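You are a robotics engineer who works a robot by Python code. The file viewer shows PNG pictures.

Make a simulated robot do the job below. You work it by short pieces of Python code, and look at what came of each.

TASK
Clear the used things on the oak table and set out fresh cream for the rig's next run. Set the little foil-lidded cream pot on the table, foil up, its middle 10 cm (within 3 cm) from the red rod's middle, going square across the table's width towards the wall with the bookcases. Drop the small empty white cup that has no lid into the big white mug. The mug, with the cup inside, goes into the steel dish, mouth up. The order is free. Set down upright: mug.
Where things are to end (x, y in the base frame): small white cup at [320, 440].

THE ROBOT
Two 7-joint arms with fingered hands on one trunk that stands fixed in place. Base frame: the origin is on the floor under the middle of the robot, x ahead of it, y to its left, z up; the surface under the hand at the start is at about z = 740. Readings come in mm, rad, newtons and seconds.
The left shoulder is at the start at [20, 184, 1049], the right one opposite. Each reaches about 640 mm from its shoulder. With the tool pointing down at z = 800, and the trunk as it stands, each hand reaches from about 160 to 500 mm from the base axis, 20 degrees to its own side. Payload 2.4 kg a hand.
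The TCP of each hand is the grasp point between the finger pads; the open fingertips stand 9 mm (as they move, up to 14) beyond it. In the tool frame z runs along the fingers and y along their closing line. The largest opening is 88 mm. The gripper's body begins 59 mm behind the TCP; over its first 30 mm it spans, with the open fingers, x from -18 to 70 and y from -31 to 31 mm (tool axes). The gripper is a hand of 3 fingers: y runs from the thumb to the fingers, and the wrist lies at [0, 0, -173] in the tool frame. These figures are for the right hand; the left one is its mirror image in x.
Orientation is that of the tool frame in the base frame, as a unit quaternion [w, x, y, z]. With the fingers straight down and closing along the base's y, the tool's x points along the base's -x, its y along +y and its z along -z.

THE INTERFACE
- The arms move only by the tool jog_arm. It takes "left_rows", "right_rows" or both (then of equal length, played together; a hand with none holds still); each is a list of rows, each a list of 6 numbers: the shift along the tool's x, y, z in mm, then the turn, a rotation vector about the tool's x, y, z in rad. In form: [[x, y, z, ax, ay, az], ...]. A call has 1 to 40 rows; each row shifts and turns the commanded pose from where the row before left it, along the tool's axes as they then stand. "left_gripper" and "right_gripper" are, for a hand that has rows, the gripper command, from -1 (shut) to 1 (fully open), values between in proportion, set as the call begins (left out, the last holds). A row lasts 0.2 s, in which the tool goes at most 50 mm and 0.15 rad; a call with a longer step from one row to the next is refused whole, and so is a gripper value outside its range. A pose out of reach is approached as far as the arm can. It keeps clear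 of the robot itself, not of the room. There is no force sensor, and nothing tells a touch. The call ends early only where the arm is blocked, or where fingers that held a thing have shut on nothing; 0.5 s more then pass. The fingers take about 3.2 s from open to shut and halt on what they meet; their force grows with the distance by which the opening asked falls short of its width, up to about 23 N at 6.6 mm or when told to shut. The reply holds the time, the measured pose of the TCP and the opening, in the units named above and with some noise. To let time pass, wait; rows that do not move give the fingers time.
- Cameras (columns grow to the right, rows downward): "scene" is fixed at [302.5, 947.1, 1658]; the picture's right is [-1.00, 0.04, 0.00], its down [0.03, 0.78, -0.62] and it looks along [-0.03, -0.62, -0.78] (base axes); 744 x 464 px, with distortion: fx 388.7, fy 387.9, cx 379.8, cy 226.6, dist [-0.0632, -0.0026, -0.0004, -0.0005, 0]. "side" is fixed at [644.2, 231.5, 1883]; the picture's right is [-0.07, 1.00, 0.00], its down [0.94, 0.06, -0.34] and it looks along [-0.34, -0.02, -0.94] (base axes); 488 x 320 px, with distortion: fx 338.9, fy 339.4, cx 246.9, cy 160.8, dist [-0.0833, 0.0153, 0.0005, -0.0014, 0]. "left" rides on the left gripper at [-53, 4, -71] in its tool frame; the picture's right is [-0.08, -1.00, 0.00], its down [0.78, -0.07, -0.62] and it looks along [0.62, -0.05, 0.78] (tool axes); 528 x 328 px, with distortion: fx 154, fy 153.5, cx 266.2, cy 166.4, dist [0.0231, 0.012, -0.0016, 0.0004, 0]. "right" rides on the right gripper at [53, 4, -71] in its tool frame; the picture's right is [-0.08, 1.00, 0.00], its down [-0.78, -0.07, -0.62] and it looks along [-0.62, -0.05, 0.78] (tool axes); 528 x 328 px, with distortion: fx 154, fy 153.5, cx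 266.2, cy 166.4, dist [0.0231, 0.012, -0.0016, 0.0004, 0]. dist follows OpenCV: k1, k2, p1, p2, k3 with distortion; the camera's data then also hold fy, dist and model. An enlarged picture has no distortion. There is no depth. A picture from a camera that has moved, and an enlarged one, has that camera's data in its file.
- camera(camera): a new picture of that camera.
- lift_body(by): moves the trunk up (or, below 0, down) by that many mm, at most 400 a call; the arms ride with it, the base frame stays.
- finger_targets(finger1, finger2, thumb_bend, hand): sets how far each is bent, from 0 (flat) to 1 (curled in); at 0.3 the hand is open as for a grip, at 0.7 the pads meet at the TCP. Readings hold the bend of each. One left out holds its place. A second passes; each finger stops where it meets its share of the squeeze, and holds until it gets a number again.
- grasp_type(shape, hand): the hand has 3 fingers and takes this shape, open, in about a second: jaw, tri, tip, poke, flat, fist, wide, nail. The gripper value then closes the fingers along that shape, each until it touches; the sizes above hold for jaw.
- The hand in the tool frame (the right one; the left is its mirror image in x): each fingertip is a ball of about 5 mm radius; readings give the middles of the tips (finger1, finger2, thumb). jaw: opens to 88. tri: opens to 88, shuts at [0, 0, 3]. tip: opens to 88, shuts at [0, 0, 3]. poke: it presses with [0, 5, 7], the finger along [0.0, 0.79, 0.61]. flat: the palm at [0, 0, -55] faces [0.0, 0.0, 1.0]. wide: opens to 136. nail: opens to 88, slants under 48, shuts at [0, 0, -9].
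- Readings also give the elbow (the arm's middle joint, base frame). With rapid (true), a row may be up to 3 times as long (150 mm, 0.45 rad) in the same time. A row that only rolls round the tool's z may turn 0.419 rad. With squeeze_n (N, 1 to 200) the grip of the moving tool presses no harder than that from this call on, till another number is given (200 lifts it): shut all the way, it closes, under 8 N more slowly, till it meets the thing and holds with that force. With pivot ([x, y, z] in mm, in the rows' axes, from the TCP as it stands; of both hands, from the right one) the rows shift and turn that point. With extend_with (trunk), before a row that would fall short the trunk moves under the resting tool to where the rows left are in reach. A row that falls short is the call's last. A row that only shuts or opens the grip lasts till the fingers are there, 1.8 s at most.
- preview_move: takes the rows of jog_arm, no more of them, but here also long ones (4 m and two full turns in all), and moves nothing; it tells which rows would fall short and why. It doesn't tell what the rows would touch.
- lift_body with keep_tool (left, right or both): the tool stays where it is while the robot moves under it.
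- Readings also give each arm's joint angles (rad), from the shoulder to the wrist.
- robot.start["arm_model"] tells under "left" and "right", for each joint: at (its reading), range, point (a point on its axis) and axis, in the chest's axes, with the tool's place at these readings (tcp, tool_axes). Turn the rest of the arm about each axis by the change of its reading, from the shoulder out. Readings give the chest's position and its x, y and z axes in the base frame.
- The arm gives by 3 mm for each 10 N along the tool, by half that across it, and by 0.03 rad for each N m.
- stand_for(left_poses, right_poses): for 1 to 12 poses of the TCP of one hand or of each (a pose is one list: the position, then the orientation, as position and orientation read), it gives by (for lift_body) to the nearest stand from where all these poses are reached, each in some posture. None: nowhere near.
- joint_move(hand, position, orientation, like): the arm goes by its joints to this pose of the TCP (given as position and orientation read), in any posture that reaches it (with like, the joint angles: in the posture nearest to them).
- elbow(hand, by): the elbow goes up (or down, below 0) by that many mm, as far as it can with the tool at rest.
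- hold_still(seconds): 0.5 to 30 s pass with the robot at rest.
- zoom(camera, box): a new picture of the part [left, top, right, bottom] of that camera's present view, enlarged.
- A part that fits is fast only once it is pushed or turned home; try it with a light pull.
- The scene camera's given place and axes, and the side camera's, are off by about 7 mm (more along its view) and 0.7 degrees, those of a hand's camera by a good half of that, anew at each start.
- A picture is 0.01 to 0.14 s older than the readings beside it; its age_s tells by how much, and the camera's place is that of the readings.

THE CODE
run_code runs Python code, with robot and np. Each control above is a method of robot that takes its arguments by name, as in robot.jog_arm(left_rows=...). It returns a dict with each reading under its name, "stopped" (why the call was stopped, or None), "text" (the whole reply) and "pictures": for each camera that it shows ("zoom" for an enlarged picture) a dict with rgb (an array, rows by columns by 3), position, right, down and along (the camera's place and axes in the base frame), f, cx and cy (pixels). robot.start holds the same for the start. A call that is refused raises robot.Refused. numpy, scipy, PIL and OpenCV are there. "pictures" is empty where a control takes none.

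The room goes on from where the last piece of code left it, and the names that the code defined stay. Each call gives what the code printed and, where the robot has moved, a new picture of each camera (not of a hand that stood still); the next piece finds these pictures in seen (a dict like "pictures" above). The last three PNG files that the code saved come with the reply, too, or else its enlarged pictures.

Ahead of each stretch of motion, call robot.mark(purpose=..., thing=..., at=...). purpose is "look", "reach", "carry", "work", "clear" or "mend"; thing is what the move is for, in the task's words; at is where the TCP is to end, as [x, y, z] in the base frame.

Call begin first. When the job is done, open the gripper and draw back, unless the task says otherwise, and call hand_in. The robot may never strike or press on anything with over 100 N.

Request:
begin()

```text
The code runs in /workdir/runs/start0.
time_s: 0.0
left_position: [39.4, 466.7, 1077.1]
left_orientation: [0.0, 0.0, 1.0, 0.0]
left_gripper_width: 87.9
left_shape: jaw
left_bend: [0.3, 0.3, 0.3]
left_fingertips: [[-7.4, 48.6, 2.9], [8.2, 49.1, 3.1], [0.0, -49.6, 3.0]]
left_joint angles: [2.536, 0.251, -1.981, 1.676, 0.649, -1.525, -0.539]
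left_elbow: [139.3, 265.1, 1241.3]
right_position: [325.5, -7.2, 1138.5]
right_orientation: [0.0, 0.0, 1.0, 0.001]
right_gripper_width: 88.1
right_shape: jaw
right_bend: [0.3, 0.3, 0.3]
right_fingertips: [[8.3, 49.0, 4.0], [-8.5, 49.0, 4.3], [-0.3, -49.9, 3.2]]
right_joint angles: [2.595, -0.133, 0.787, 0.86, -0.3, -1.785, -0.887]
right_elbow: [159.6, -134.6, 1242.0]
trunk travel left (down, up): [-262.0, 568.0]
chest position: [-0.5, -0.7, 1048.7]
chest axes: [[1.0, -0.0002, -0.0002], [0.0002, 1.0, -0.0001], [0.0002, 0.0001, 1.0]]
at 0 s; pictures: scene, right, left, side
```

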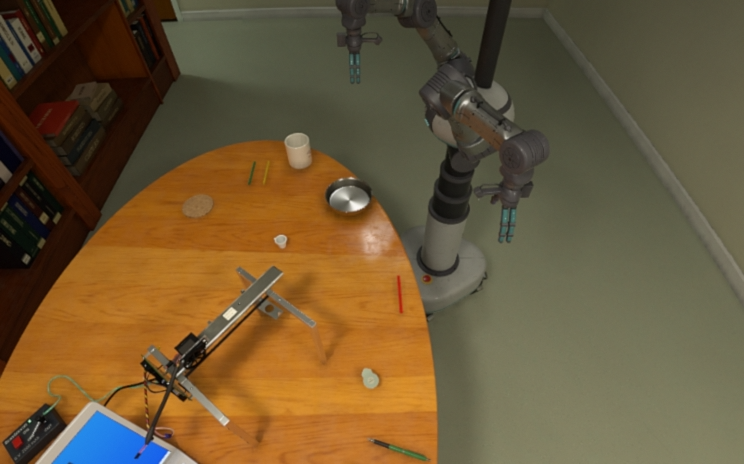

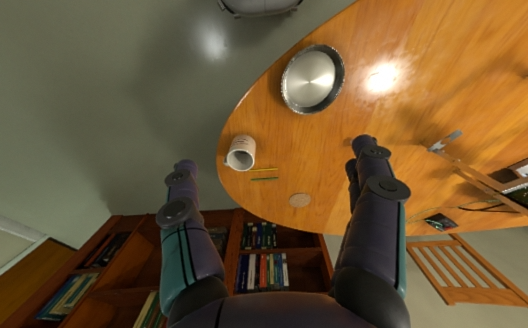

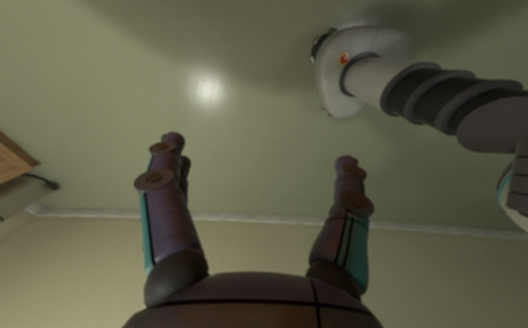

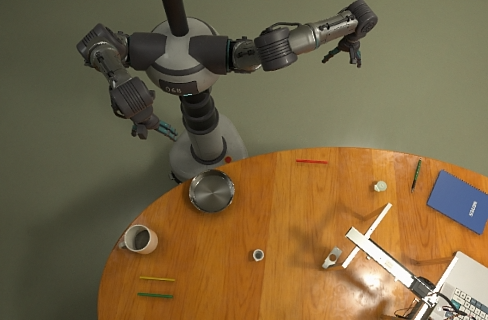

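```python
import json
from PIL import Image
print(robot.start.keys())
print(json.dumps(robot.start["arm_model"]))
for k,p in robot.start['pictures'].items():
    print(k,{a:(b if a!='rgb' else b.shape) for a,b in p.items()})
a=robot.zoom(camera='side',box=[90,140,488,320])
print(a['text'])
Image.fromarray(a['pictures']['zoom']['rgb']).save('a.png')
b=robot.zoom(camera='scene',box=[230,120,450,260])
Image.fromarray(b['pictures']['zoom']['rgb']).save('b.png')
c=robot.zoom(camera='scene',box=[250,260,470,410])
Image.fromarray(c['pictures']['zoom']['rgb']).save('c.png')
print({a:(b if a!='rgb' else b.shape) for a,b in c['pictures']['zoom'].items()})
```

```text
dict_keys(['stopped', 'text', 'time_s', 'left_position', 'left_orientation', 'left_gripper_width', 'left_shape', 'left_bend', 'left_fingertips', 'left_joint angles', 'left_elbow', 'right_position', 'right_orientation', 'right_gripper_width', 'right_shape', 'right_bend', 'right_fingertips', 'right_joint angles', 'right_elbow', 'trunk travel left (down, up)', 'chest position', 'chest axes', 'pictures', 'arm_model'])
{"left": {"at": [2.53649, 0.25133, -1.98095, 1.67621, 0.64874, -1.52507, -0.54], "range": [[-1.15192, 2.96706], [-0.40143, 2.56563], [-2.56563, 2.56563], [0.03491, 2.51327], [-2.86234, 2.86234], [-2.00713, 2.00713], [-3.00197, 3.00197]], "point": [[19.8, 123.0, 0.3], [19.8, 184.2, 0.3], [59.3, 202.0, 57.4], [139.6, 266.9, 191.9], [116.4, 336.4, 209.6], [39.4, 465.1, 202.8], [39.4, 465.2, 147.8]], "axis": [[0.0, -1.0, -0.0001], [-0.8225, -0.0001, 0.5687], [-0.5509, -0.2486, -0.7967], [-0.6979, -0.3863, 0.6031], [0.5131, -0.8571, 0.0448], [0.858, 0.5137, 0.0006], [-0.0001, -0.001, 1.0]], "slides": [false, false, false, false, false, false, false], "tcp": [39.4, 465.3, 29.7], "tool_axes": [[-1.0, 0.0005, -0.0001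], [0.0005, 1.0, 0.001], [0.0001, 0.001, -1.0]]}, "right": {"at": [2.596, -0.13265, 0.78697, 0.85992, -0.30002, -1.78565, -0.88593], "range": [[-1.15192, 2.96706], [-0.40143, 2.56563], [-2.56563, 2.56563], [0.03491, 2.51327], [-2.86234, 2.86234], [-2.00713, 2.00713], [-3.00197, 3.00197]], "point": [[19.8, -123.3, 0.2], [19.8, -184.5, 0.2], [56.7, -175.0, 61.0], [157.3, -134.4, 191.2], [211.5, -100.1, 230.8], [325.0, -7.3, 263.1], [325.1, -7.3, 208.1]], "axis": [[0.0, -1.0, -0.0001], [0.8549, 0.0001, -0.5188], [0.5142, 0.1322, 0.8474], [-0.6539, 0.6998, 0.2876], [0.7561, 0.6183, 0.2147], [0.6329, -0.7743, 0.001], [0.0019, 0.0002, -1.0]], "slides": [false, false, false, false, false, false, false], "tcp": [325.3, -7.3, 90.0], "tool_axes": [[-1.0, -0.0004, -0.0019], [-0.0004, 1.0, 0.0002], [0.0019, 0.0002, -1.0]]}}
scene {'position': array([ 302.5,  947.1, 1658. ]), 'right': array([-0.999,  0.044,  0.   ]), 'down': array([ 0.0344,  0.7819, -0.6224]), 'along': array([-0.0274, -0.6218, -0.7827]), 'f': 388.7, 'cx': 379.8, 'cy': 226.6, 'fy': 387.9, 'dist': array([-0.0632, -0.0026, -0.0004, -0.0005,  0.    ]), 'model': 'radial', 'age_s': 0.089, 'rgb': (464, 744, 3)}
right {'position': array([ 272.9,   -1.8, 1210. ]), 'right': array([8.550e-02, 9.963e-01, 7.000e-04]), 'down': array([ 0.7803, -0.0674,  0.6217]), 'along': array([ 0.6195, -0.0526, -0.7832]), 'f': 154.0, 'cx': 266.2, 'cy': 166.4, 'fy': 153.5, 'dist': array([ 0.0231,  0.012 , -0.0016,  0.0004,  0.    ]), 'model': 'radial', 'age_s': 0.075, 'rgb': (328, 528, 3)}
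left {'position': array([  92. ,  470.6, 1149.5]), 'right': array([ 0.0845, -0.9965, -0.    ]), 'down': array([-0.7807, -0.0662,  0.6214]), 'along': array([-0.6191, -0.0525, -0.7835]), 'f': 154.0, 'cx': 266.2, 'cy': 166.4, 'fy': 153.5, 'dist': array([ 0.0231,  0.012 , -0.0016,  0.0004,  0.    ]), 'model': 'radial', 'age_s': 0.091, 'rgb': (328, 528, 3)}
side {'position': array([ 644.2,  231.5, 1883. ]), 'right': array([-0.0664,  0.9978,  0.    ]), 'down': array([ 0.9378,  0.0624, -0.3415]), 'along': array([-0.3407, -0.0227, -0.9399]), 'f': 338.9, 'cx': 246.9, 'cy': 160.8, 'fy': 339.4, 'dist': array([-0.0833,  0.0153,  0.0005, -0.0014,  0.    ]), 'model': 'radial', 'age_s': 0.084, 'rgb': (320, 488, 3)}
1.16 times; it has an f, cx and cy of its own
{'position': array([ 302.5,  947.1, 1658. ]), 'right': array([-0.999,  0.044,  0.   ]), 'down': array([ 0.0344,  0.7819, -0.6224]), 'along': array([-0.0274, -0.6218, -0.7827]), 'f': 1161.6, 'cx': 432.8, 'cy': -100.3, 'age_s': 0.089, 'rgb': (462, 744, 3)}
at 0 s; pictures: a.png, b.png, c.png
```

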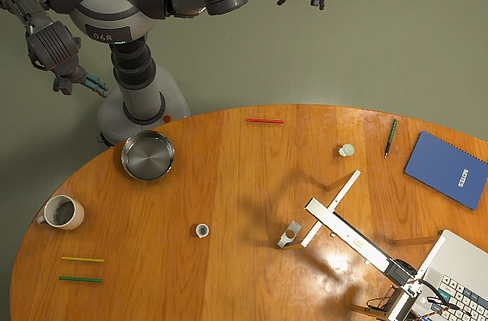

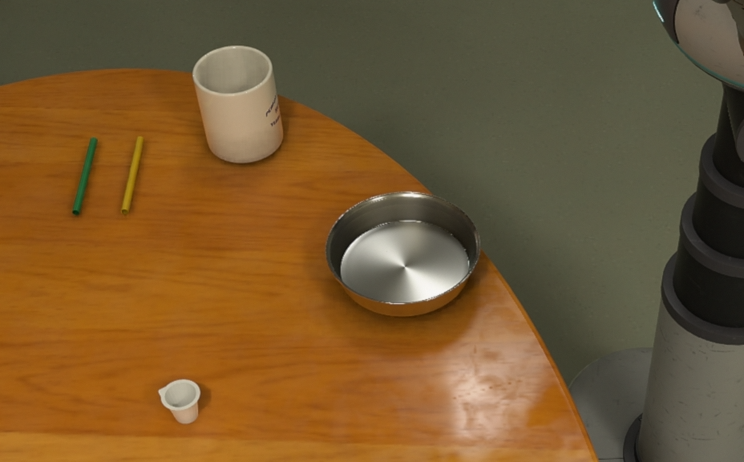

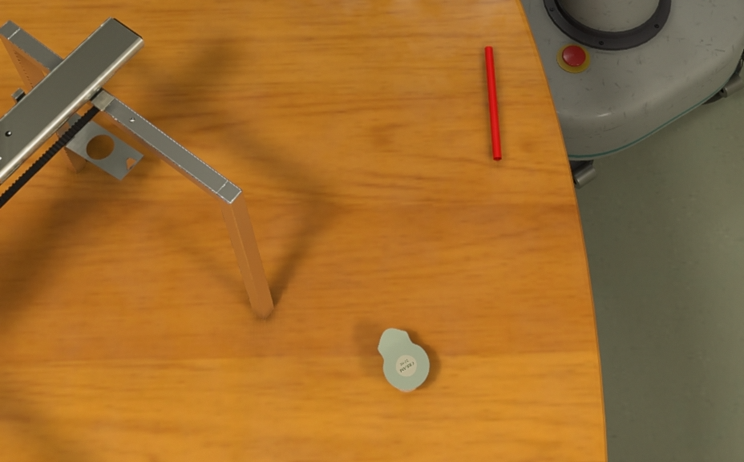

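```python
import cv2
from scipy.spatial.transform import Rotation as R
def ray(p,u,v):
    fy=p.get('fy',p['f'])
    K=np.array([[p['f'],0,p['cx']],[0,fy,p['cy']],[0,0,1.]])
    d=np.array(p.get('dist',np.zeros(5)),float)
    n=cv2.undistortPointsIter(np.array([[[u,v]]],float),K,d,None,None,(3,100,1e-9))[0,0]
    r=n[0]*np.array(p['right'])+n[1]*np.array(p['down'])+np.array(p['along'])
    return np.array(p['position'],float),r/np.linalg.norm(r)
def onz(p,u,v,z):
    o,r=ray(p,u,v); return o+r*(z-o[2])/r[2]
def proj(p,X):
    X=np.atleast_2d(np.array(X,float))-p['position']
    c=np.stack([X@p['right'],X@p['down'],X@p['along']],1)
    fy=p.get('fy',p['f'])
    K=np.array([[p['f'],0,p['cx']],[0,fy,p['cy']],[0,0,1.]])
    d=np.array(p.get('dist',np.zeros(5)),float)
    return cv2.projectPoints(c,np.zeros(3),np.zeros(3),K,d)[0][:,0]
def tri(obs):
    A=np.zeros((3,3));b=np.zeros(3);rs=[]
    for p,u,v in obs:
        o,r=ray(p,u,v);M=np.eye(3)-np.outer(r,r);A+=M;b+=M@o;rs.append((o,M))
    X=np.linalg.solve(A,b)
    return X,[round(float(np.linalg.norm(M@(X-o))),1) for o,M in rs]
def zm(cam,u,v,w,name=None):
    W,H={'scene':(744,464),'side':(488,320)}.get(cam,(528,328))
    h=w*H/W
    z=robot.zoom(camera=cam,box=[int(u-w/2),int(v-h/2),int(u+w/2),int(v+h/2)])['pictures']['zoom']
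    if name: Image.fromarray(z['rgb']).save(name)
    return z
S=robot.start['pictures']
Z={}
Z['s_mug']=zm('side',138,240,82); Z['s_dish']=zm('side',211,191,82);Z['s_cup']=zm('side',258,255,82);Z['s_pot']=zm('side',380,186,82);Z['s_rod']=zm('side',311,162,82)
Z['c_mug']=zm('scene',298,152,124);Z['c_dish']=zm('scene',349,196,124);Z['c_cup']=zm('scene',281,241,124);Z['c_pot']=zm('scene',370,378,124);Z['c_rod']=zm('scene',400,294,124)
Z['r_mug']=zm('right',242,155,88);Z['r_dish']=zm('right',312,80,130)
def sheet(keys,name,nc=2):
    ims=[Z[k]['rgb'] for k in keys]
    h=max(i.shape[0] for i in ims);w=max(i.shape[1] for i in ims)
    nr=(len(ims)+nc-1)//nc
    o=np.zeros((h*nr,w*nc,3),np.uint8)
    for i,m in enumerate(ims): o[i//nc*h:i//nc*h+m.shape[0],i%nc*w:i%nc*w+m.shape[1]]=m
    Image.fromarray(o).save(name)
sheet(['s_mug','s_dish','s_cup','s_pot'],'a.png');sheet(['c_mug','c_dish','c_cup','c_pot'],'b.png');sheet(['r_mug','r_dish','s_rod','c_rod'],'c.png')
```

```text
at 0 s; pictures: a.png, b.png, c.png
```

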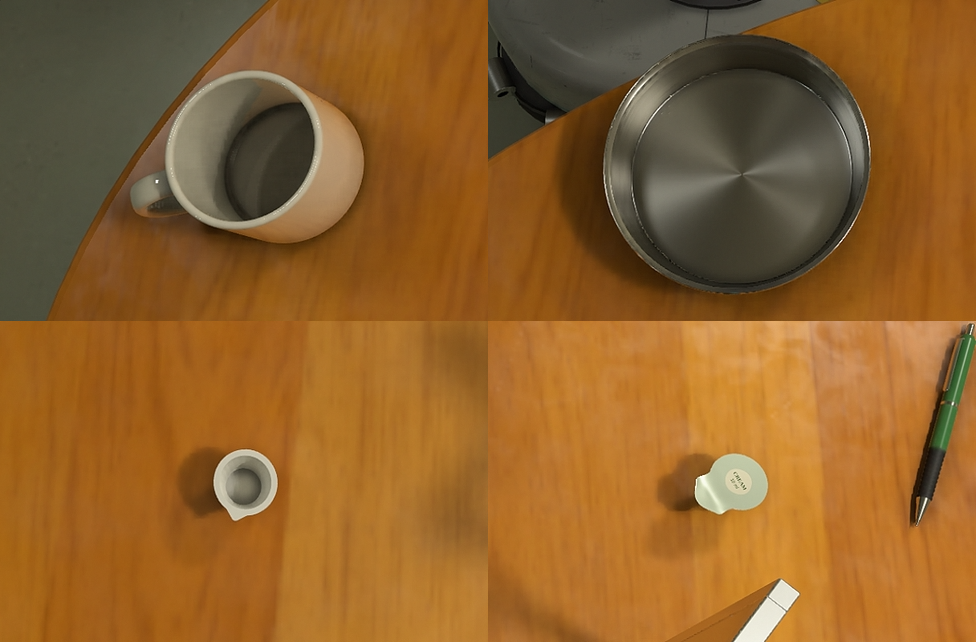

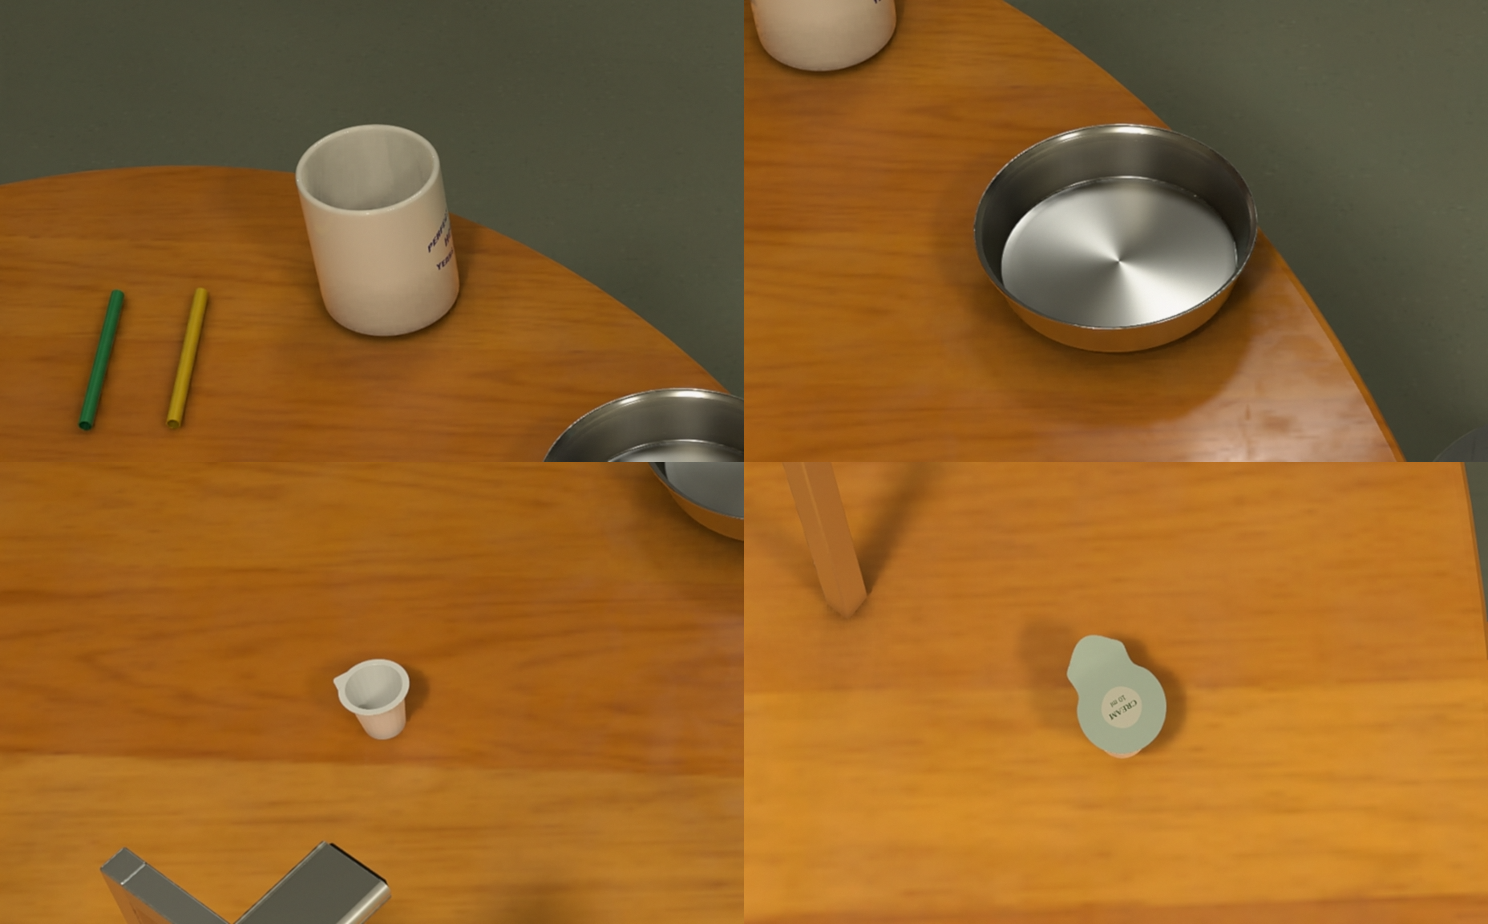

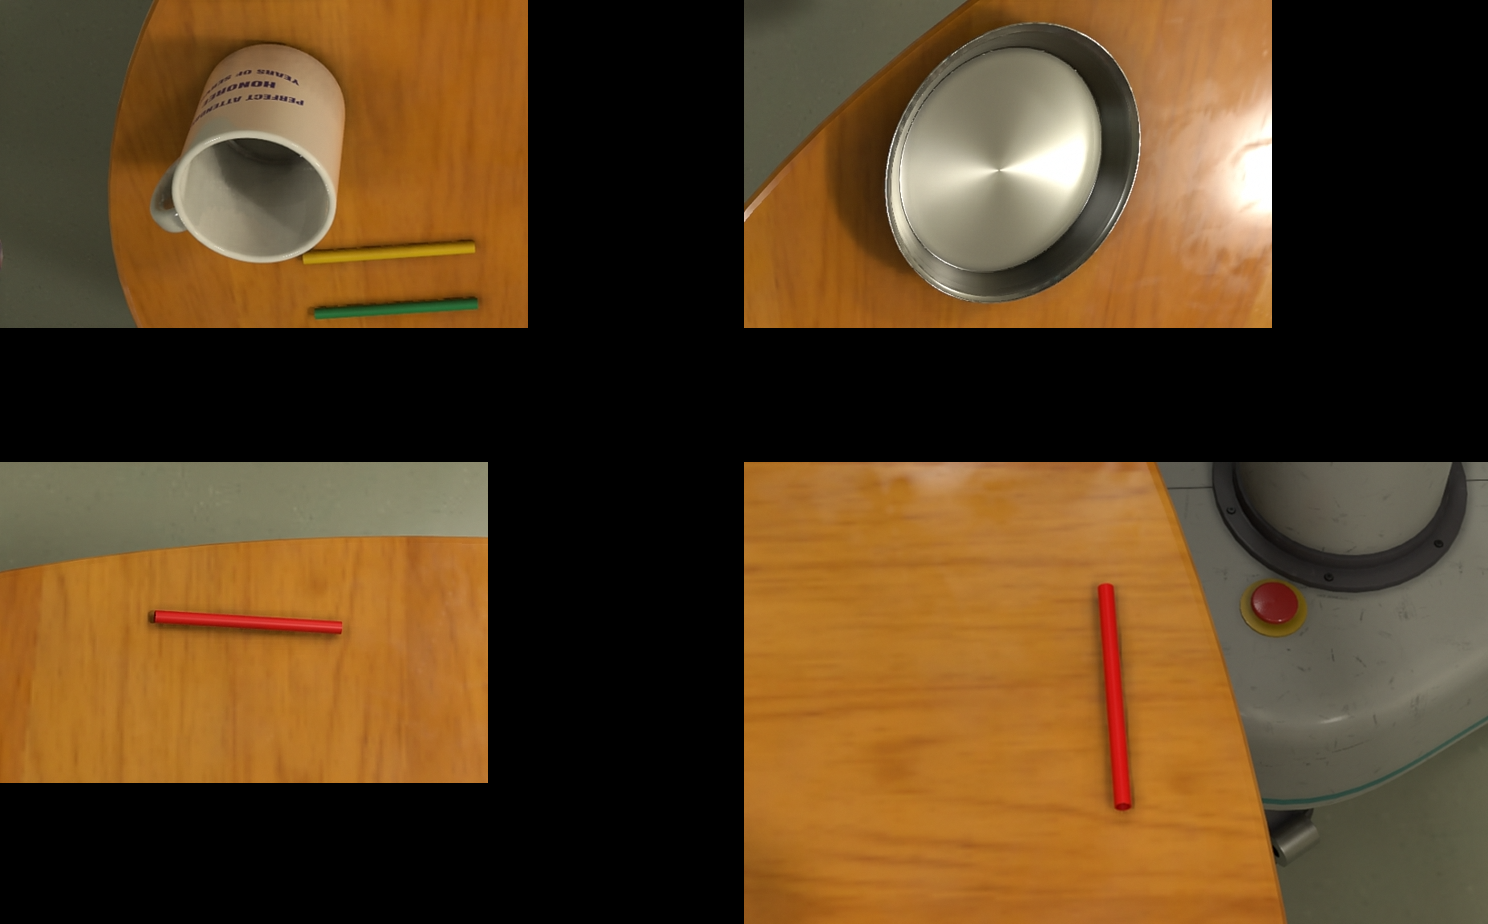

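```python
np.set_printoptions(precision=1,suppress=True)
obs={
'dishc':[('s_dish',742-488,175),('c_dish',1119-744,262),('r_dish',999-744,170)],
'mugrim':[('s_mug',243,149),('c_mug',368,169),('r_mug',255,196)],
'cuprim':[('s_cup',245.5,481.5-321),('c_cup',374.5,686.5-462)],
'pot':[('s_pot',739-488,482-321),('c_pot',1121.5-744,707-462)],
'rod1':[('s_rod',155,617-462),('c_rod',1105.5-744,587-462)],
'rod2':[('s_rod',342,628-462),('c_rod',1123-744,806-462)],
'y1':[('c_mug',201,291),('r_mug',304,259)],
'y2':[('c_mug',174,424),('r_mug',475,247)],
'g1':[('c_mug',118,293),('r_mug',315,314)],
'g2':[('c_mug',86,426),('r_mug',478,303)],
}
for k,o in obs.items():
    print(k,*tri([(Z[a],u,v) for a,u,v in o]),[onz(Z[a],u,v,743) for a,u,v in o])
Z['s_yg']=zm('side',157,287,82);Z['r_cup']=zm('right',390,150,88);Z['r_far']=zm('right',460,130,130);Z['r_co']=zm('right',290,195,88)
sheet(['s_yg','r_cup','r_far','r_co'],'a.png')
```

```text
dishc [361.5 101.8 741.8] [9.7, 5.6, 5.4] [array([357.4,  93.1, 743. ]), array([362.6, 110.2, 743. ]), array([364.1, 106.5, 743. ])]
mugrim [ 539.3 -107.9  823.1] [8.8, 7.2, 7.2] [array([ 528.3, -143.1,  743. ]), array([ 557.3, -197.3,  743. ]), array([ 603. , -125.7,  743. ])]
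cuprim [557.6 264.  754.7] [2.6, 2.6] [array([554.3, 263.3, 743. ]), array([563.3, 256.4, 743. ])]
pot [305.8 678.2 768.5] [5.3, 5.3] [array([293. , 686.4, 743. ]), array([310.8, 672.9, 743. ])]
rod1 [220.2 384.4 730.6] [6.5, 6.5] [array([218.3, 380.7, 743. ]), array([227.1, 395.2, 743. ])]
rod2 [221.2 498.1 735. ] [6.4, 6.4] [array([217.9, 494.3, 743. ]), array([227.7, 505. , 743. ])]
y1 [ 653.8 -101.3  737.7] [6.1, 6.1] [array([646.1, -88.9, 743. ]), array([ 656.8, -103.1,  743. ])]
y2 [653.3  12.1 738.6] [5.4, 5.4] [array([646.4,  21.6, 743. ]), array([656.3,  10.4, 743. ])]
g1 [ 702.6 -100.9  739. ] [6.3, 6.3] [array([695. , -89.3, 743. ]), array([ 707. , -103.2,  743. ])]
g2 [702.3  12.3 739.7] [5.5, 5.5] [array([695.6,  21. , 743. ]), array([706.4,  10.5, 743. ])]
at 0 s; pictures: a.png
```

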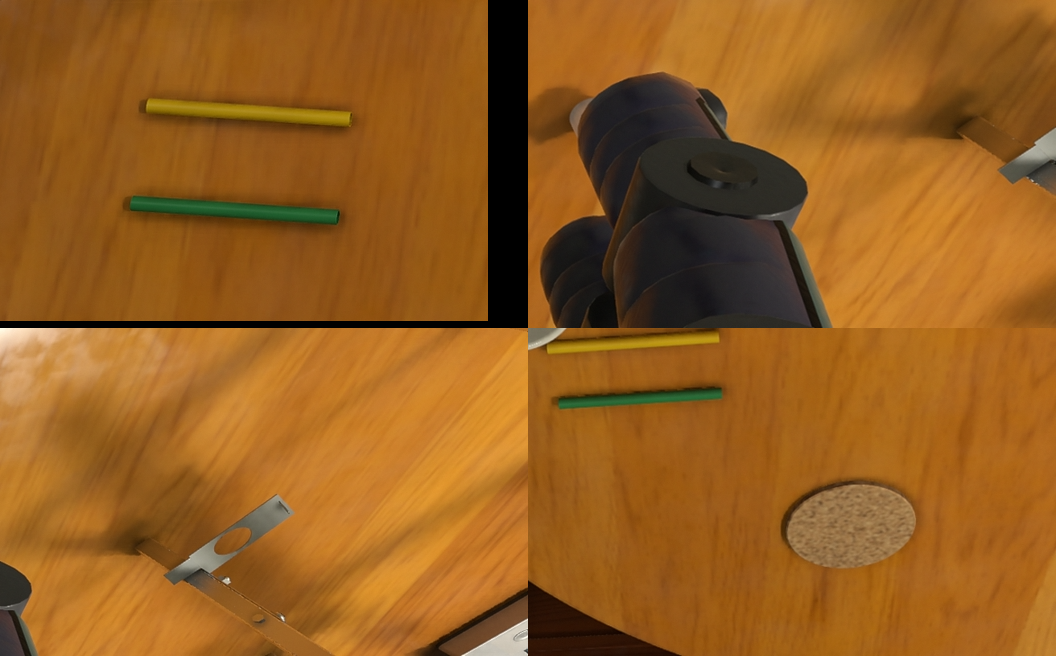

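```python
def Rq(q): return R.from_quat([q[1],q[2],q[3],q[0]])
def qof(r):
    q=r.as_quat(); return [float(q[3]),float(q[0]),float(q[1]),float(q[2])]
def tips(st,h):
    return np.array(st[h+'_position'])+Rq(st[h+'_orientation']).apply(np.array(st[h+'_fingertips']))
st=robot.start
def mark_img(z,pts,col=(255,0,0),r=2):
    im=z['rgb'].copy()
    for u,v in proj(z,pts): cv2.circle(im,(int(round(u)),int(round(v))),r,col,-1)
    return im
for cam,c in (('scene','c'),('side','s')):
    for h in ('left','right'):
        t=tips(st,h);uv=proj(S[cam],t).mean(0)
        z=zm(cam,uv[0],max(uv[1],40 if c=='c' else 28),124 if c=='c' else 82)
        Z[c+'_'+h]=z; print(cam,h,proj(z,t))
        Z['m'+c+h]={'rgb':mark_img(z,t)}
sheet(['mcleft','mcright','msleft','msright'],'a.png')
for h in ('left','right'):
    t=tips(st,h);uv=proj(S[h],t)
    for i,j in ((0,'f'),(2,'t')):
        z=zm(h,uv[i,0],uv[i,1],88);Z[h+j]=z; Z['m'+h+j]={'rgb':mark_img(z,t)};print(h,j,proj(z,t),z['f'])
sheet(['mleftf','mleftt','mrightf','mrightt'],'b.png')
```

```text
scene left [[369.7 307.4]
 [417.9 307.4]
 [321.7  82.6]]
scene right [[397.6 274.6]
 [359.5 276.1]
 [377.2 160.2]]
side left [[312.1 182. ]
 [311.4 155.9]
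 [113.  158.6]]
side right [[333.5 149.1]
 [328.  186.7]
 [ 92.3 153. ]]
left f [[ 261.9  166.4]
 [ 298.7  299.7]
 [1262.8  301.6]] 919.3
left t [[-748.1   30.7]
 [-710.7  166.4]
 [ 270.8  168.3]] 935.8
right f [[ 270.3  169. ]
 [ 226.3  313.1]
 [-740.   321.1]] 920.7
right t [[1272.4   15. ]
 [1228.6  158.7]
 [ 265.3  166.6]] 917.8
at 0 s; pictures: a.png, b.png
```

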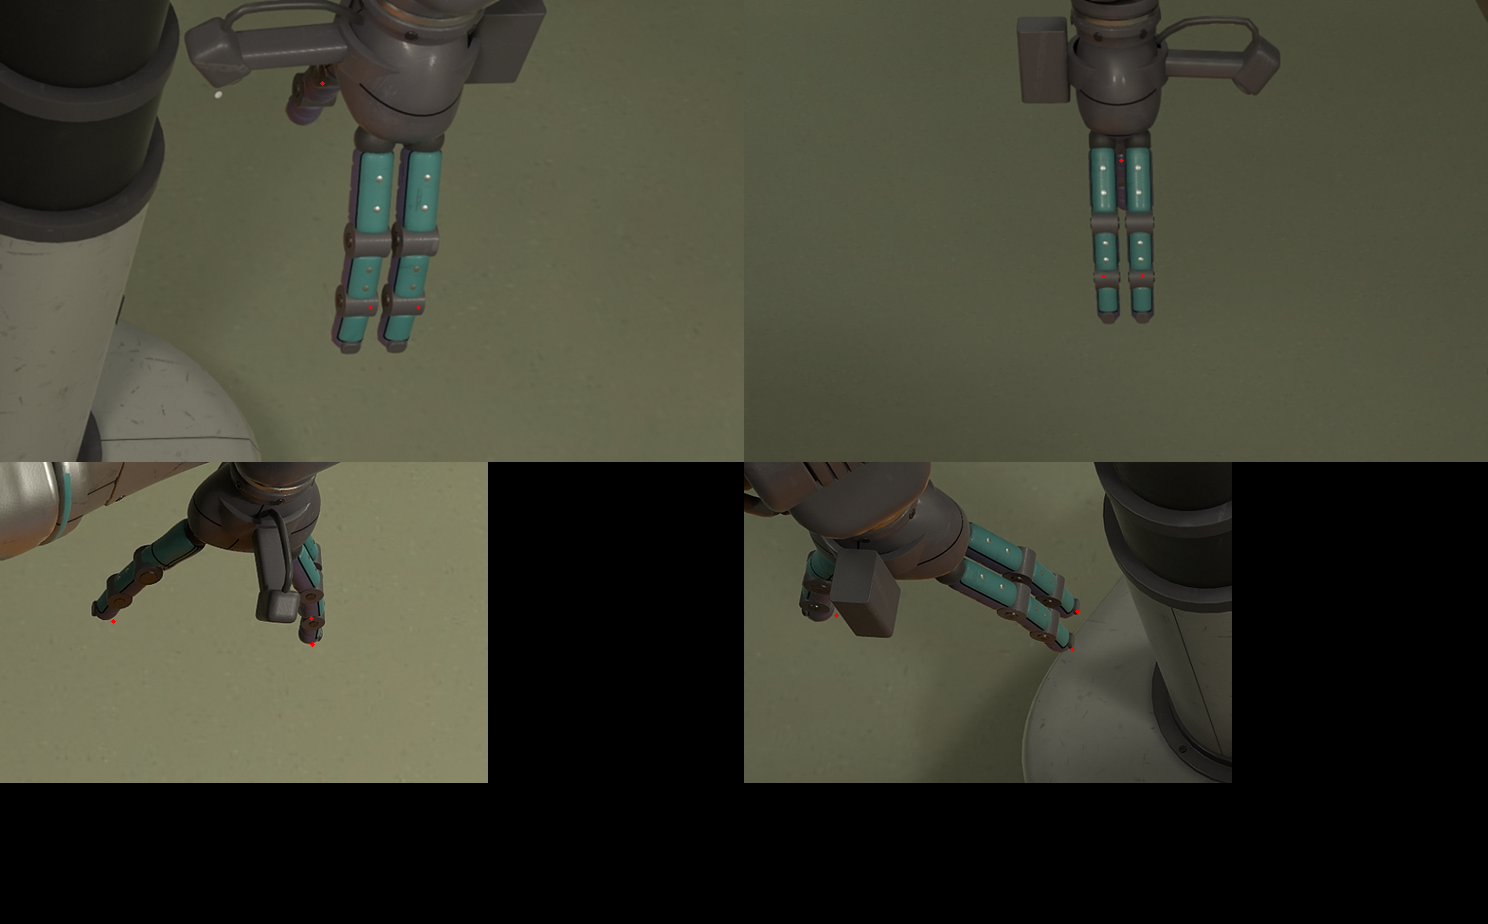

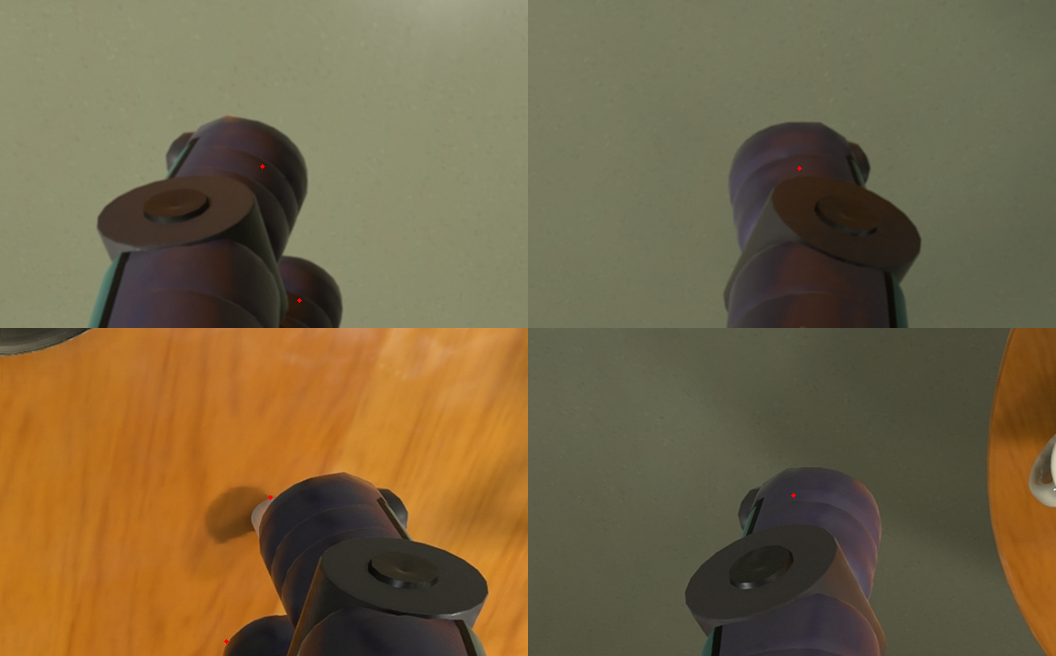

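```python
from scipy.optimize import least_squares
CAM={'s':'side','c':'scene','r':'right','l':'left'}
cams=['side','scene','right','left']
corr={c:np.zeros(6) for c in cams}
def fix(p,d):
    B=np.stack([p['right'],p['down'],p['along']],1).astype(float)
    U,_,Vt=np.linalg.svd(B);B=U@Vt
    B2=B@R.from_rotvec(d[3:]).as_matrix()
    q=dict(p);q['position']=np.array(p['position'])+B@d[:3];q['right'],q['down'],q['along']=B2.T
    return q
def F(k): return fix(Z[k],corr[CAM[k[0]]])
def ntips(st,h):
    s=1 if h=='right' else -1
    return np.array(st[h+'_position'])+Rq(st[h+'_orientation']).apply(np.array([[7.8*s,49,3.3],[-7.8*s,49,3.3],[0,-49.7,3.1]]))
TL=ntips(st,'left');TR=ntips(st,'right')
TL2=TL+np.array([0,-0.7,1.0])
known=[('c_left',348,341,TL2[0]),('c_left',395,340,TL2[1]),('c_left',303,109,TL2[2]),
('c_right',398.5,310,TR[0]),('c_right',364,311,TR[1]),('c_right',378,198,TR[2]),
('s_left',106,147,TL2[2]),('s_left',311,171,TL2[0]),
('s_right',323,144,TR[0]),('s_right',318,179,TR[1]),('s_right',77,148,TR[2]),
('rightf',318,200,TR[0]),('rightf',277,337,TR[1]),('rightt',295,192,TR[2]),
('leftf',250,172,TL[0]),('leftf',293,305,TL[1]),('leftt',257,176,TL[2])]
obs['y1'].append(('s_yg',147,106));obs['y2'].append(('s_yg',351,119));obs['g1'].append(('s_yg',131,203));obs['g2'].append(('s_yg',338,217))
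plane={'rod1':4,'rod2':4,'y1':4,'y2':4,'g1':4,'g2':4,'dishc':1.5}
P={}
def BA(verbose=True):
    global ZT
    names=list(obs)
    x0=np.concatenate([np.concatenate([corr[c] for c in cams]),[740]]+[tri([(F(a),u,v) for a,u,v in obs[n]])[0] for n in names])
    def res(x):
        cc={c:x[6*i:6*i+6] for i,c in enumerate(cams)};r=[];cache={}
        def G(k):
            if k not in cache: cache[k]=fix(Z[k],cc[CAM[k[0]]])
            return cache[k]
        for c in cams:
            s=1 if c in('side','scene') else .6
            r+=list(cc[c][:3]/(np.array([5,5,8])*s))+list(cc[c][3:]/(np.radians(.55)*s))
        r.append((x[24]-740)/4)
        def e(k,u,v,X,smm):
            p=G(k);d=(X-p['position'])@p['along']
            return list((proj(p,X)[0]-[u,v])/np.hypot(1.2,smm*p['f']/d))
        for k,u,v,X in known: r+=e(k,u,v,X,1.2)
        for i,n in enumerate(names):
            X=x[25+3*i:28+3*i]
            for k,u,v in obs[n]: r+=e(k,u,v,X,.3 if k[0] in 'sc' else .7)
            if n in plane: r.append((X[2]-x[24]-plane[n])/.7)
        return np.array(r)
    s=least_squares(res,x0,x_scale='jac')
    for i,c in enumerate(cams): corr[c]=s.x[6*i:6*i+6]
    ZT=s.x[24]
    for i,n in enumerate(names):P[n]=s.x[25+3*i:28+3*i]
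    if verbose:
        print('cost',s.cost,len(s.fun),'table',ZT)
        for c in cams: print(c,corr[c][:3],np.degrees(corr[c][3:]).round(2).tolist())
        for n in names: print(n,P[n],tri([(F(a),u,v) for a,u,v in obs[n]])[1])
BA()
def diam(k,a,b,z): return np.linalg.norm(onz(F(k),*a,z)-onz(F(k),*b,z))
print('mug',diam('c_mug',(296,174),(440,164),P['mugrim'][2]),diam('s_mug',(165,152),(322,146),P['mugrim'][2]))
print('cup',diam('s_cup',(213.5,160),(278,160),P['cuprim'][2]),diam('s_cup',(220,160),(272,160),P['cuprim'][2]),diam('c_cup',(362,262),(405,260),ZT))
print('pot',diam('c_pot',(333,247),(422,245),P['pot'][2]))
print('dishrim',tri([(F('s_dish'),249,164),(F('c_dish'),372,224),(F('r_dish'),269,162)]),diam('c_dish',(230,232),(514,220),780))
print('handle',onz(F('s_mug'),131,197,800),onz(F('r_mug'),152,218,800))
print('cuptab',tri([(F('s_cup'),235,200),(F('c_cup'),334,219)]))
print('pottab',tri([(F('s_pot'),208,178),(F('c_pot'),338,176)]),onz(F('s_pot'),232,193,770),onz(F('s_pot'),210,156,770))
```

```text
cost 22.970415334211033 118 table 743.9438169312131
side [-3.8 -1.6  8.6] [-0.25, 0.43, 0.1]
scene [  6.2  -5.8 -11.5] [0.33, -0.23, -0.2]
right [-3.5 -2.4  1. ] [-0.18, -0.09, -0.34]
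left [ 1.  -0.8 -0.6] [0.02, 0.02, 0.02]
dishc [361.7  98.5 747.1] [0.8, 0.7, 0.7]
mugrim [ 537.1 -105.8  835.4] [0.3, 0.2, 0.4]
cuprim [557.6 266.  773.6] [0.0, 0.0]
pot [306.8 676.1 775.3] [0.0, 0.0]
rod1 [223.9 385.1 747.5] [0.2, 0.2]
rod2 [223.9 497.1 747.8] [0.1, 0.1]
y1 [ 651.9 -106.1  747.8] [0.3, 0.3, 0.1]
y2 [651.4   6.5 747.6] [0.1, 0.3, 0.3]
g1 [ 701.6 -106.2  747.8] [0.3, 0.3, 0.2]
g2 [701.4   6.3 747.6] [0.1, 0.1, 0.2]
mug 81.8191516475053 81.72413625606384
cup 34.463619330819164 27.784667149330037 21.264879614493058
pot 34.51308063705843
dishrim (array([358.9,  99.4, 777.5]), [3.0, 4.0, 6.5]) 149.99012811275105
handle [ 562.5 -172.8  800. ] [ 572.5 -175.3  800. ]
cuptab (array([578.1, 261.4, 773.1]), [0.1, 0.1])
pottab (array([320.7, 649.3, 777.7]), [1.1, 1.1]) [325.7 665.5 770. ] [303.7 654.  770. ]
at 0 s; pictures: none, as the robot has not moved
```

```python
def ori(az,tilt,flip=False):
    r=R.from_euler('z',az,degrees=True)*R.from_euler('y',-tilt,degrees=True)*Rq([0,0,1,0])
    return r*R.from_euler('z',180,degrees=True) if flip else r
def onx(p,u,v,x):
    o,r=ray(p,u,v); return o+r*(x-o[0])/r[0]
for n,(u,v,dx) in {'base':(200,68,0),'pip':(149,114,7),'dip':(120,139,6),'tip':(106,147,0)}.items():
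    print(n,Rq(st['left_orientation']).inv().apply(onx(F('s_left'),u,v,39.4+dx)-st['left_position']))
Z['s_rig']=zm('side',365,240,150);Z['c_rig']=zm('scene',275,315,186);sheet(['s_rig','c_rig'],'a.png')
for tl in (45,50,55,60):
    L=[[307,676,760]+qof(ori(az,tl)) for az in (60,)]
    print('pot',tl,robot.stand_for(left_poses=L)['text'])
for tl in (35,40,45,50):
    print('cup',tl,robot.stand_for(left_poses=[[557.6,266,760]+qof(ori(5,tl))])['text'])
for fl in (False,True):
  for tl in (50,60,70):
    print('mug',fl,tl,robot.stand_for(right_poses=[[537,-106,812]+qof(ori(-18,tl,fl)),[362,98,815]+qof(ori(25,tl,fl))])['text'])
```

```text
base [  0.  -21.5 -59.5]
pip [ -7.  -38.8 -33.5]
dip [ -6.  -47.7 -12.2]
tip [  0.  -51.1   2.6]
pot 45 by: None
pot 50 by: -200.0
pot 55 by: -200.0
pot 60 by: -200.0
cup 35 by: None
cup 40 by: -100.0
cup 45 by: -200.0
cup 50 by: -200.0
mug False 50 by: -100.0
mug False 60 by: -100.0
mug False 70 by: -200.0
mug True 50 by: -100.0
mug True 60 by: -100.0
mug True 70 by: -200.0
at 0 s; pictures: scene, side, a.png
```

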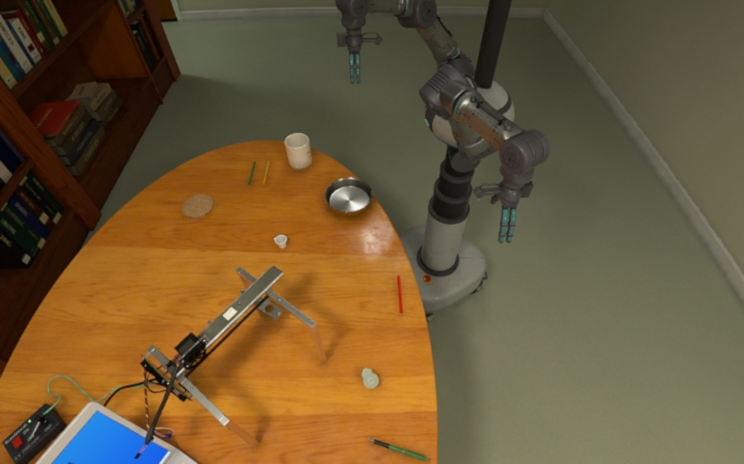

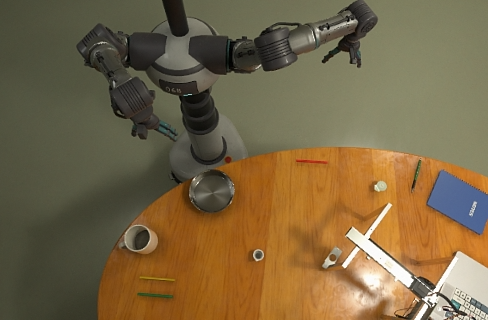

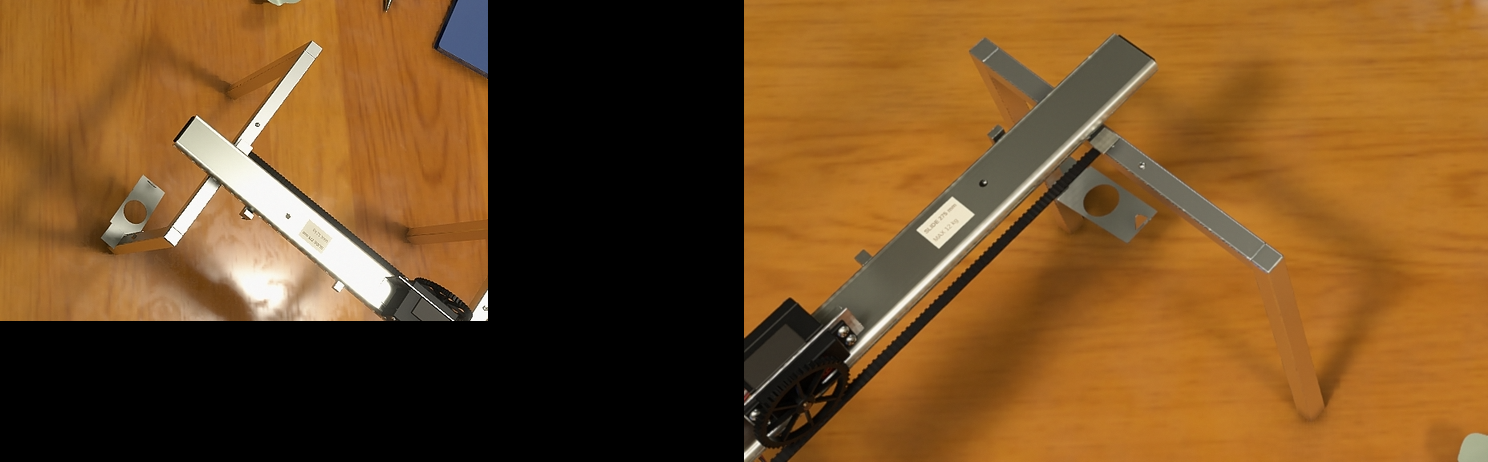

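```python
for n,a,b in [('beam1',(195,116),(1157-744,64)),('beam2',(175,142),(1119-744,35)),('legA top',(317,45),(1275-744,264)),('legB top',(171,242),(978-744,45)),('legA foot',(229,95),(1311-744,412)),('plate',(145,176),(1157-744,212)),('hole',(136,212),(1101-744,200))]:
    print(n,tri([(F('s_rig'),*a),(F('c_rig'),*b)]))
print(onz(F('s_rig'),113,251,744))
AM=robot.start['arm_model']
def fk(h,q):
    m=AM[h];Rm=np.eye(3);t=np.zeros(3);pts=[]
    for i in range(7):
        p=np.array(m['point'][i]);a=np.array(m['axis'][i]);a=a/np.linalg.norm(a)
        pts.append(Rm@p+t)
        Ri=R.from_rotvec(a*(q[i]-m['at'][i])).as_matrix()
        t=t+Rm@(p-Ri@p);Rm=Rm@Ri
    return Rm@np.array(m['tcp'])+t,R.from_matrix(Rm@np.array(m['tool_axes']).T),np.array(pts)
def ik(h,pos,r,q0,cz):
    rg=np.array(AM[h]['range']);tgt=np.array(pos)-[0,0,cz];q0=np.clip(q0,rg[:,0]+.02,rg[:,1]-.02)
    def f(q):
        p,rr,_=fk(h,q);return np.concatenate([p-tgt,200*(rr*r.inv()).as_rotvec(),2*(q-q0)])
    s=least_squares(f,q0,bounds=(rg[:,0]+.01,rg[:,1]-.01))
    return s.x,np.linalg.norm(s.fun[:6]),fk(h,s.x)[2]+[0,0,cz]
def sim(h,wps,q0,cz,n=8):
    p,r,_=fk(h,q0);p=p+[0,0,cz];q=np.array(q0)
    for p2,r2 in wps:
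        p2=np.array(p2,float);rv=(r2*r.inv()).as_rotvec();em=0
        for i in range(1,n+1):
            q,e,pts=ik(h,p+(p2-p)*i/n,R.from_rotvec(rv*i/n)*r,q,cz);em=max(em,e)
        print(p2,q.round(2).tolist(),'err %.1f'%em,'elbow',pts[3],'wrist',pts[5])
        p,r=p2,r2
    return q
for cz in (930,900):
    print(cz)
    sim('left',[([280,630,810],ori(60,55)),([307,676,760],ori(60,55)),([322,440,760],ori(40,55)),([500,266,810],ori(5,50)),([557.6,266,760],ori(5,45)),([540,250,880],ori(0,40)),([362,98,880],ori(-10,5)),([362,98,810],ori(-10,5))],st['left_joint angles'],cz)
    sim('right',[([450,-80,900],ori(-18,60,True)),([537,-106,812],ori(-18,60,True)),([362,98,870],ori(25,60,True)),([362,98,815],ori(25,60,True))],st['right_joint angles'],cz)
```

```text
beam1 (array([484.9, 506.6, 969.9]), [0.8, 0.8])
beam2 (array([508.1, 488. , 971.5]), [1.1, 1.1])
legA top (array([413.5, 621.5, 959.5]), [0.4, 0.4])
legB top (array([589.4, 484.6, 961.1]), [1.0, 1.0])
legA foot (array([420.6, 617.5, 735.3]), [0.2, 0.2])
plate (array([518.6, 507.4, 795.5]), [0.8, 0.8])
hole (array([554.8, 497.6, 796.2]), [0.2, 0.2])
[591.2 486.1 744. ]
930
[280. 630. 810.] [2.0, 0.44, -1.16, 1.48, 2.29, -0.56, -0.01] err 0.0 elbow [ 212.3  307.  1006.1] wrist [209.1 507.2 909.3]
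[307. 676. 760.] [1.77, 0.7, -0.94, 0.94, 2.05, -0.36, 0.26] err 0.0 elbow [188.5 354.9 948. ] wrist [236.1 553.2 859.3]
[322. 440. 760.] [1.83, -0.17, -1.01, 2.16, 2.79, -1.01, -0.34] err 0.0 elbow [254.8 166.  978.9] wrist [213.4 348.8 859.3]
[500. 266. 810.] [2.07, -0.38, -0.8, 1.62, 2.16, -0.69, -0.03] err 0.0 elbow [ 230.   112.8 1023.2] wrist [367.9 254.4 921.3]
[557.6 266.  760. ] [1.79, -0.21, -0.83, 1.05, 1.75, -0.54, 0.48] err 0.0 elbow [255.9 154.2 965.6] wrist [435.6 255.3 882.4]
[540. 250. 880.] [2.05, -0.27, -0.98, 1.07, 1.44, -0.9, 0.75] err 0.0 elbow [ 235.9  140.2 1026.7] wrist [ 428.7  250.  1012.6]
[362.  98. 880.] [2.71, -0.39, -0.07, 1.59, 0.45, -1.06, 1.31] err 0.0 elbow [ 135.7   94.6 1121.2] wrist [ 347.1  100.7 1052.4]
[362.  98. 810.] [2.58, -0.39, -0.02, 1.71, 0.48, -0.8, 1.28] err 0.0 elbow [ 160.6   94.  1103.3] wrist [347.1 100.6 982.4]
[450. -80. 900.] [2.54, -0.06, 0.59, 1.79, -1.79, -0.89, -2.6] err 0.0 elbow [ 171.9 -155.1 1114.3] wrist [307.4 -33.7 986.5]
[ 537. -106.  812.] [2.09, -0.09, 0.42, 1.32, -1.97, -0.75, -2.62] err 0.0 elbow [ 237.8 -151.7 1026.7] wrist [394.4 -59.7 898.5]
[362.  98. 870.] [2.51, -0.19, 0.9, 1.95, -2.28, -0.73, -2.44] err 0.0 elbow [ 169.9 -119.4 1106.7] wrist [226.1  34.6 956.5]
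[362.  98. 815.] [2.32, -0.25, 0.84, 1.95, -2.48, -0.87, -2.3] err 0.0 elbow [ 197.8 -105.8 1071.6] wrist [226.1  34.6 901.5]
900
[280. 630. 810.] [2.06, 0.4, -1.23, 1.49, 2.14, -0.57, 0.12] err 0.0 elbow [209.7 300.6 991.5] wrist [209.1 507.2 909.3]
[307. 676. 760.] [1.83, 0.65, -1.06, 0.99, 1.96, -0.42, 0.4] err 0.0 elbow [192.9 348.  933.4] wrist [236.1 553.2 859.3]
[322. 440. 760.] [1.9, -0.21, -1.09, 2.19, 2.66, -1.0, -0.26] err 0.0 elbow [249.6 157.3 966.3] wrist [213.4 348.8 859.3]
[500. 266. 810.] [2.15, -0.38, -0.8, 1.62, 2.03, -0.68, 0.08] err 0.0 elbow [ 221.5  112.8 1010.4] wrist [367.9 254.4 921.2]
[557.6 266.  760. ] [1.86, -0.22, -0.85, 1.07, 1.67, -0.59, 0.56] err 0.0 elbow [252.4 150.3 951.9] wrist [435.6 255.3 882.4]
[540. 250. 880.] [2.09, -0.26, -1.01, 1.0, 1.38, -0.97, 0.84] err 0.0 elbow [ 232.7  145.3 1005.5] wrist [ 428.7  250.  1012.6]
[362.  98. 880.] [2.75, -0.39, -0.1, 1.51, 0.44, -1.18, 1.31] err 0.0 elbow [ 129.    95.3 1095.4] wrist [ 347.1  100.7 1052.4]
[362.  98. 810.] [2.64, -0.39, -0.04, 1.67, 0.46, -0.91, 1.29] err 0.0 elbow [ 148.6   93.9 1082.4] wrist [347.1 100.6 982.4]
[450. -80. 900.] [2.59, -0.02, 0.63, 1.75, -1.7, -0.91, -2.74] err 0.0 elbow [ 162.1 -163.9 1093.1] wrist [307.4 -33.7 986.5]
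[ 537. -106.  812.] [2.16, -0.06, 0.46, 1.33, -1.9, -0.76, -2.73] err 0.0 elbow [ 230.7 -157.6 1012.8] wrist [394.4 -59.7 898.5]
[362.  98. 870.] [2.58, -0.14, 0.93, 1.93, -2.14, -0.68, -2.58] err 0.0 elbow [ 157.3 -129.5 1089.8] wrist [226.1  34.6 956.5]
[362.  98. 815.] [2.4, -0.2, 0.89, 1.96, -2.37, -0.82, -2.4] err 0.0 elbow [ 187.4 -117.3 1059.2] wrist [226.1  34.6 901.5]
at 0 s; pictures: none, as the robot has not moved
```

```python
from scipy.spatial.transform import Slerp
CMD={h:[np.array(st[h+'_position'],float),Rq(st[h+'_orientation'])] for h in('left','right')}
def plan(h,wps,win=0.5,start=None):
    # wps: (pos, rot, speed mm/s)
    p,r=start or CMD[h];ps=[p];rs=[r];ts=[0.]
    for p2,r2,v in wps:
        p2=np.array(p2,float);r2=rs[-1] if r2 is None else r2
        ts.append(ts[-1]+max(np.linalg.norm(p2-ps[-1])/v,(r2*rs[-1].inv()).magnitude()/0.68,.05));ps.append(p2);rs.append(r2)
    ps=np.array(ps);sl=Slerp(ts,R.concatenate(rs));T=ts[-1]+win;n=int(np.ceil(T/.2));rows=[];path=[]
    for k in range(1,n+1):
        tt=np.clip(T*k/n-np.linspace(0,win,21),0,ts[-1])
        p2=np.array([np.interp(tt,ts,ps[:,i]).mean() for i in range(3)]);r2=sl(tt).mean()
        rows.append([float(x) for x in np.concatenate([r.inv().apply(p2-p),(r.inv()*r2).as_rotvec()])]);p,r=p2,r2;path.append((p,r))
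    return rows,path
def prev(h,wps,**k):
    rows,path=plan(h,wps,**k);print(len(rows),'rows:',robot.preview_move(**{h+'_rows':rows})['text'])
def show(o,h):
    print('t',o['time_s'],'stopped',o['stopped'],h,o[h+'_position'],'cmd',CMD[h][0],'rot err',np.degrees((Rq(o[h+'_orientation'])*CMD[h][1].inv()).as_rotvec()),'w',o[h+'_gripper_width'],'\n tips',o[h+'_fingertips'],o[h+'_bend'],'q',o[h+'_joint angles'],'elbow',o[h+'_elbow'],'chest',o['chest position'])
def go(h,wps,width=None,win=0.5,**kw):
    global last
    rows,path=plan(h,wps,win=win);a={h+'_rows':rows}
    if width is not None:a[h+'_gripper']=width/44-1
    last=robot.jog_arm(**a,**kw);CMD[h]=list(path[-1]);show(last,h)
    if last['stopped']:print(last['text'])
    return last
Rp=ori(38,57);zp=Rp.apply([0,0,1]);Gp=np.array([306.8,676.1,760.]);
robot.mark(purpose='reach',thing='foil-lidded cream pot',at=(Gp-7.5*zp).tolist())
last=robot.lift_body(by=-140)
for h in CMD: CMD[h][0]=CMD[h][0]+[0,0,-140];show(last,h)
pre=Gp-75*zp+[0,0,10]
prev('left',[(pre,Rp,200),(Gp-7.5*zp,Rp,100),(Gp-7.5*zp+[0,0,40],Rp,100),(np.array([323,441,800])-7.5*zp,Rp,200),(np.array([323,441,760])-7.5*zp,Rp,200)])
```

```text
t 2.3 stopped None left [39.2, 465.7, 939.6] cmd [ 39.4 466.7 937.1] rot err [ 0.1  0.  -0.1] w 87.9 
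 tips [[-7.4, 48.6, 2.9], [8.2, 49.1, 3.1], [0.0, -49.6, 3.0]] [0.3, 0.3, 0.3] q [2.538, 0.25, -1.983, 1.677, 0.648, -1.525, -0.541] elbow [139.0, 267.0, 1101.9] chest [0.4, 0.1, 909.0]
t 2.3 stopped None right [325.0, -7.4, 999.3] cmd [325.5  -7.2 998.5] rot err [0. 0. 0.] w 88.1 
 tips [[8.3, 49.0, 4.0], [-8.5, 49.0, 4.3], [-0.3, -49.9, 3.2]] [0.3, 0.3, 0.3] q [2.592, -0.133, 0.792, 0.853, -0.305, -1.791, -0.885] elbow [158.6, -132.9, 1098.2] chest [0.4, 0.1, 909.0]
24 rows: every row is in reach
left fingertips at the last pose, as now bent (base frame): [[294.0, 479.0, 771.0], [287.0, 473.0, 757.0], [351.0, 398.0, 764.0]]
at 2 s; pictures: scene, right, left, side
```

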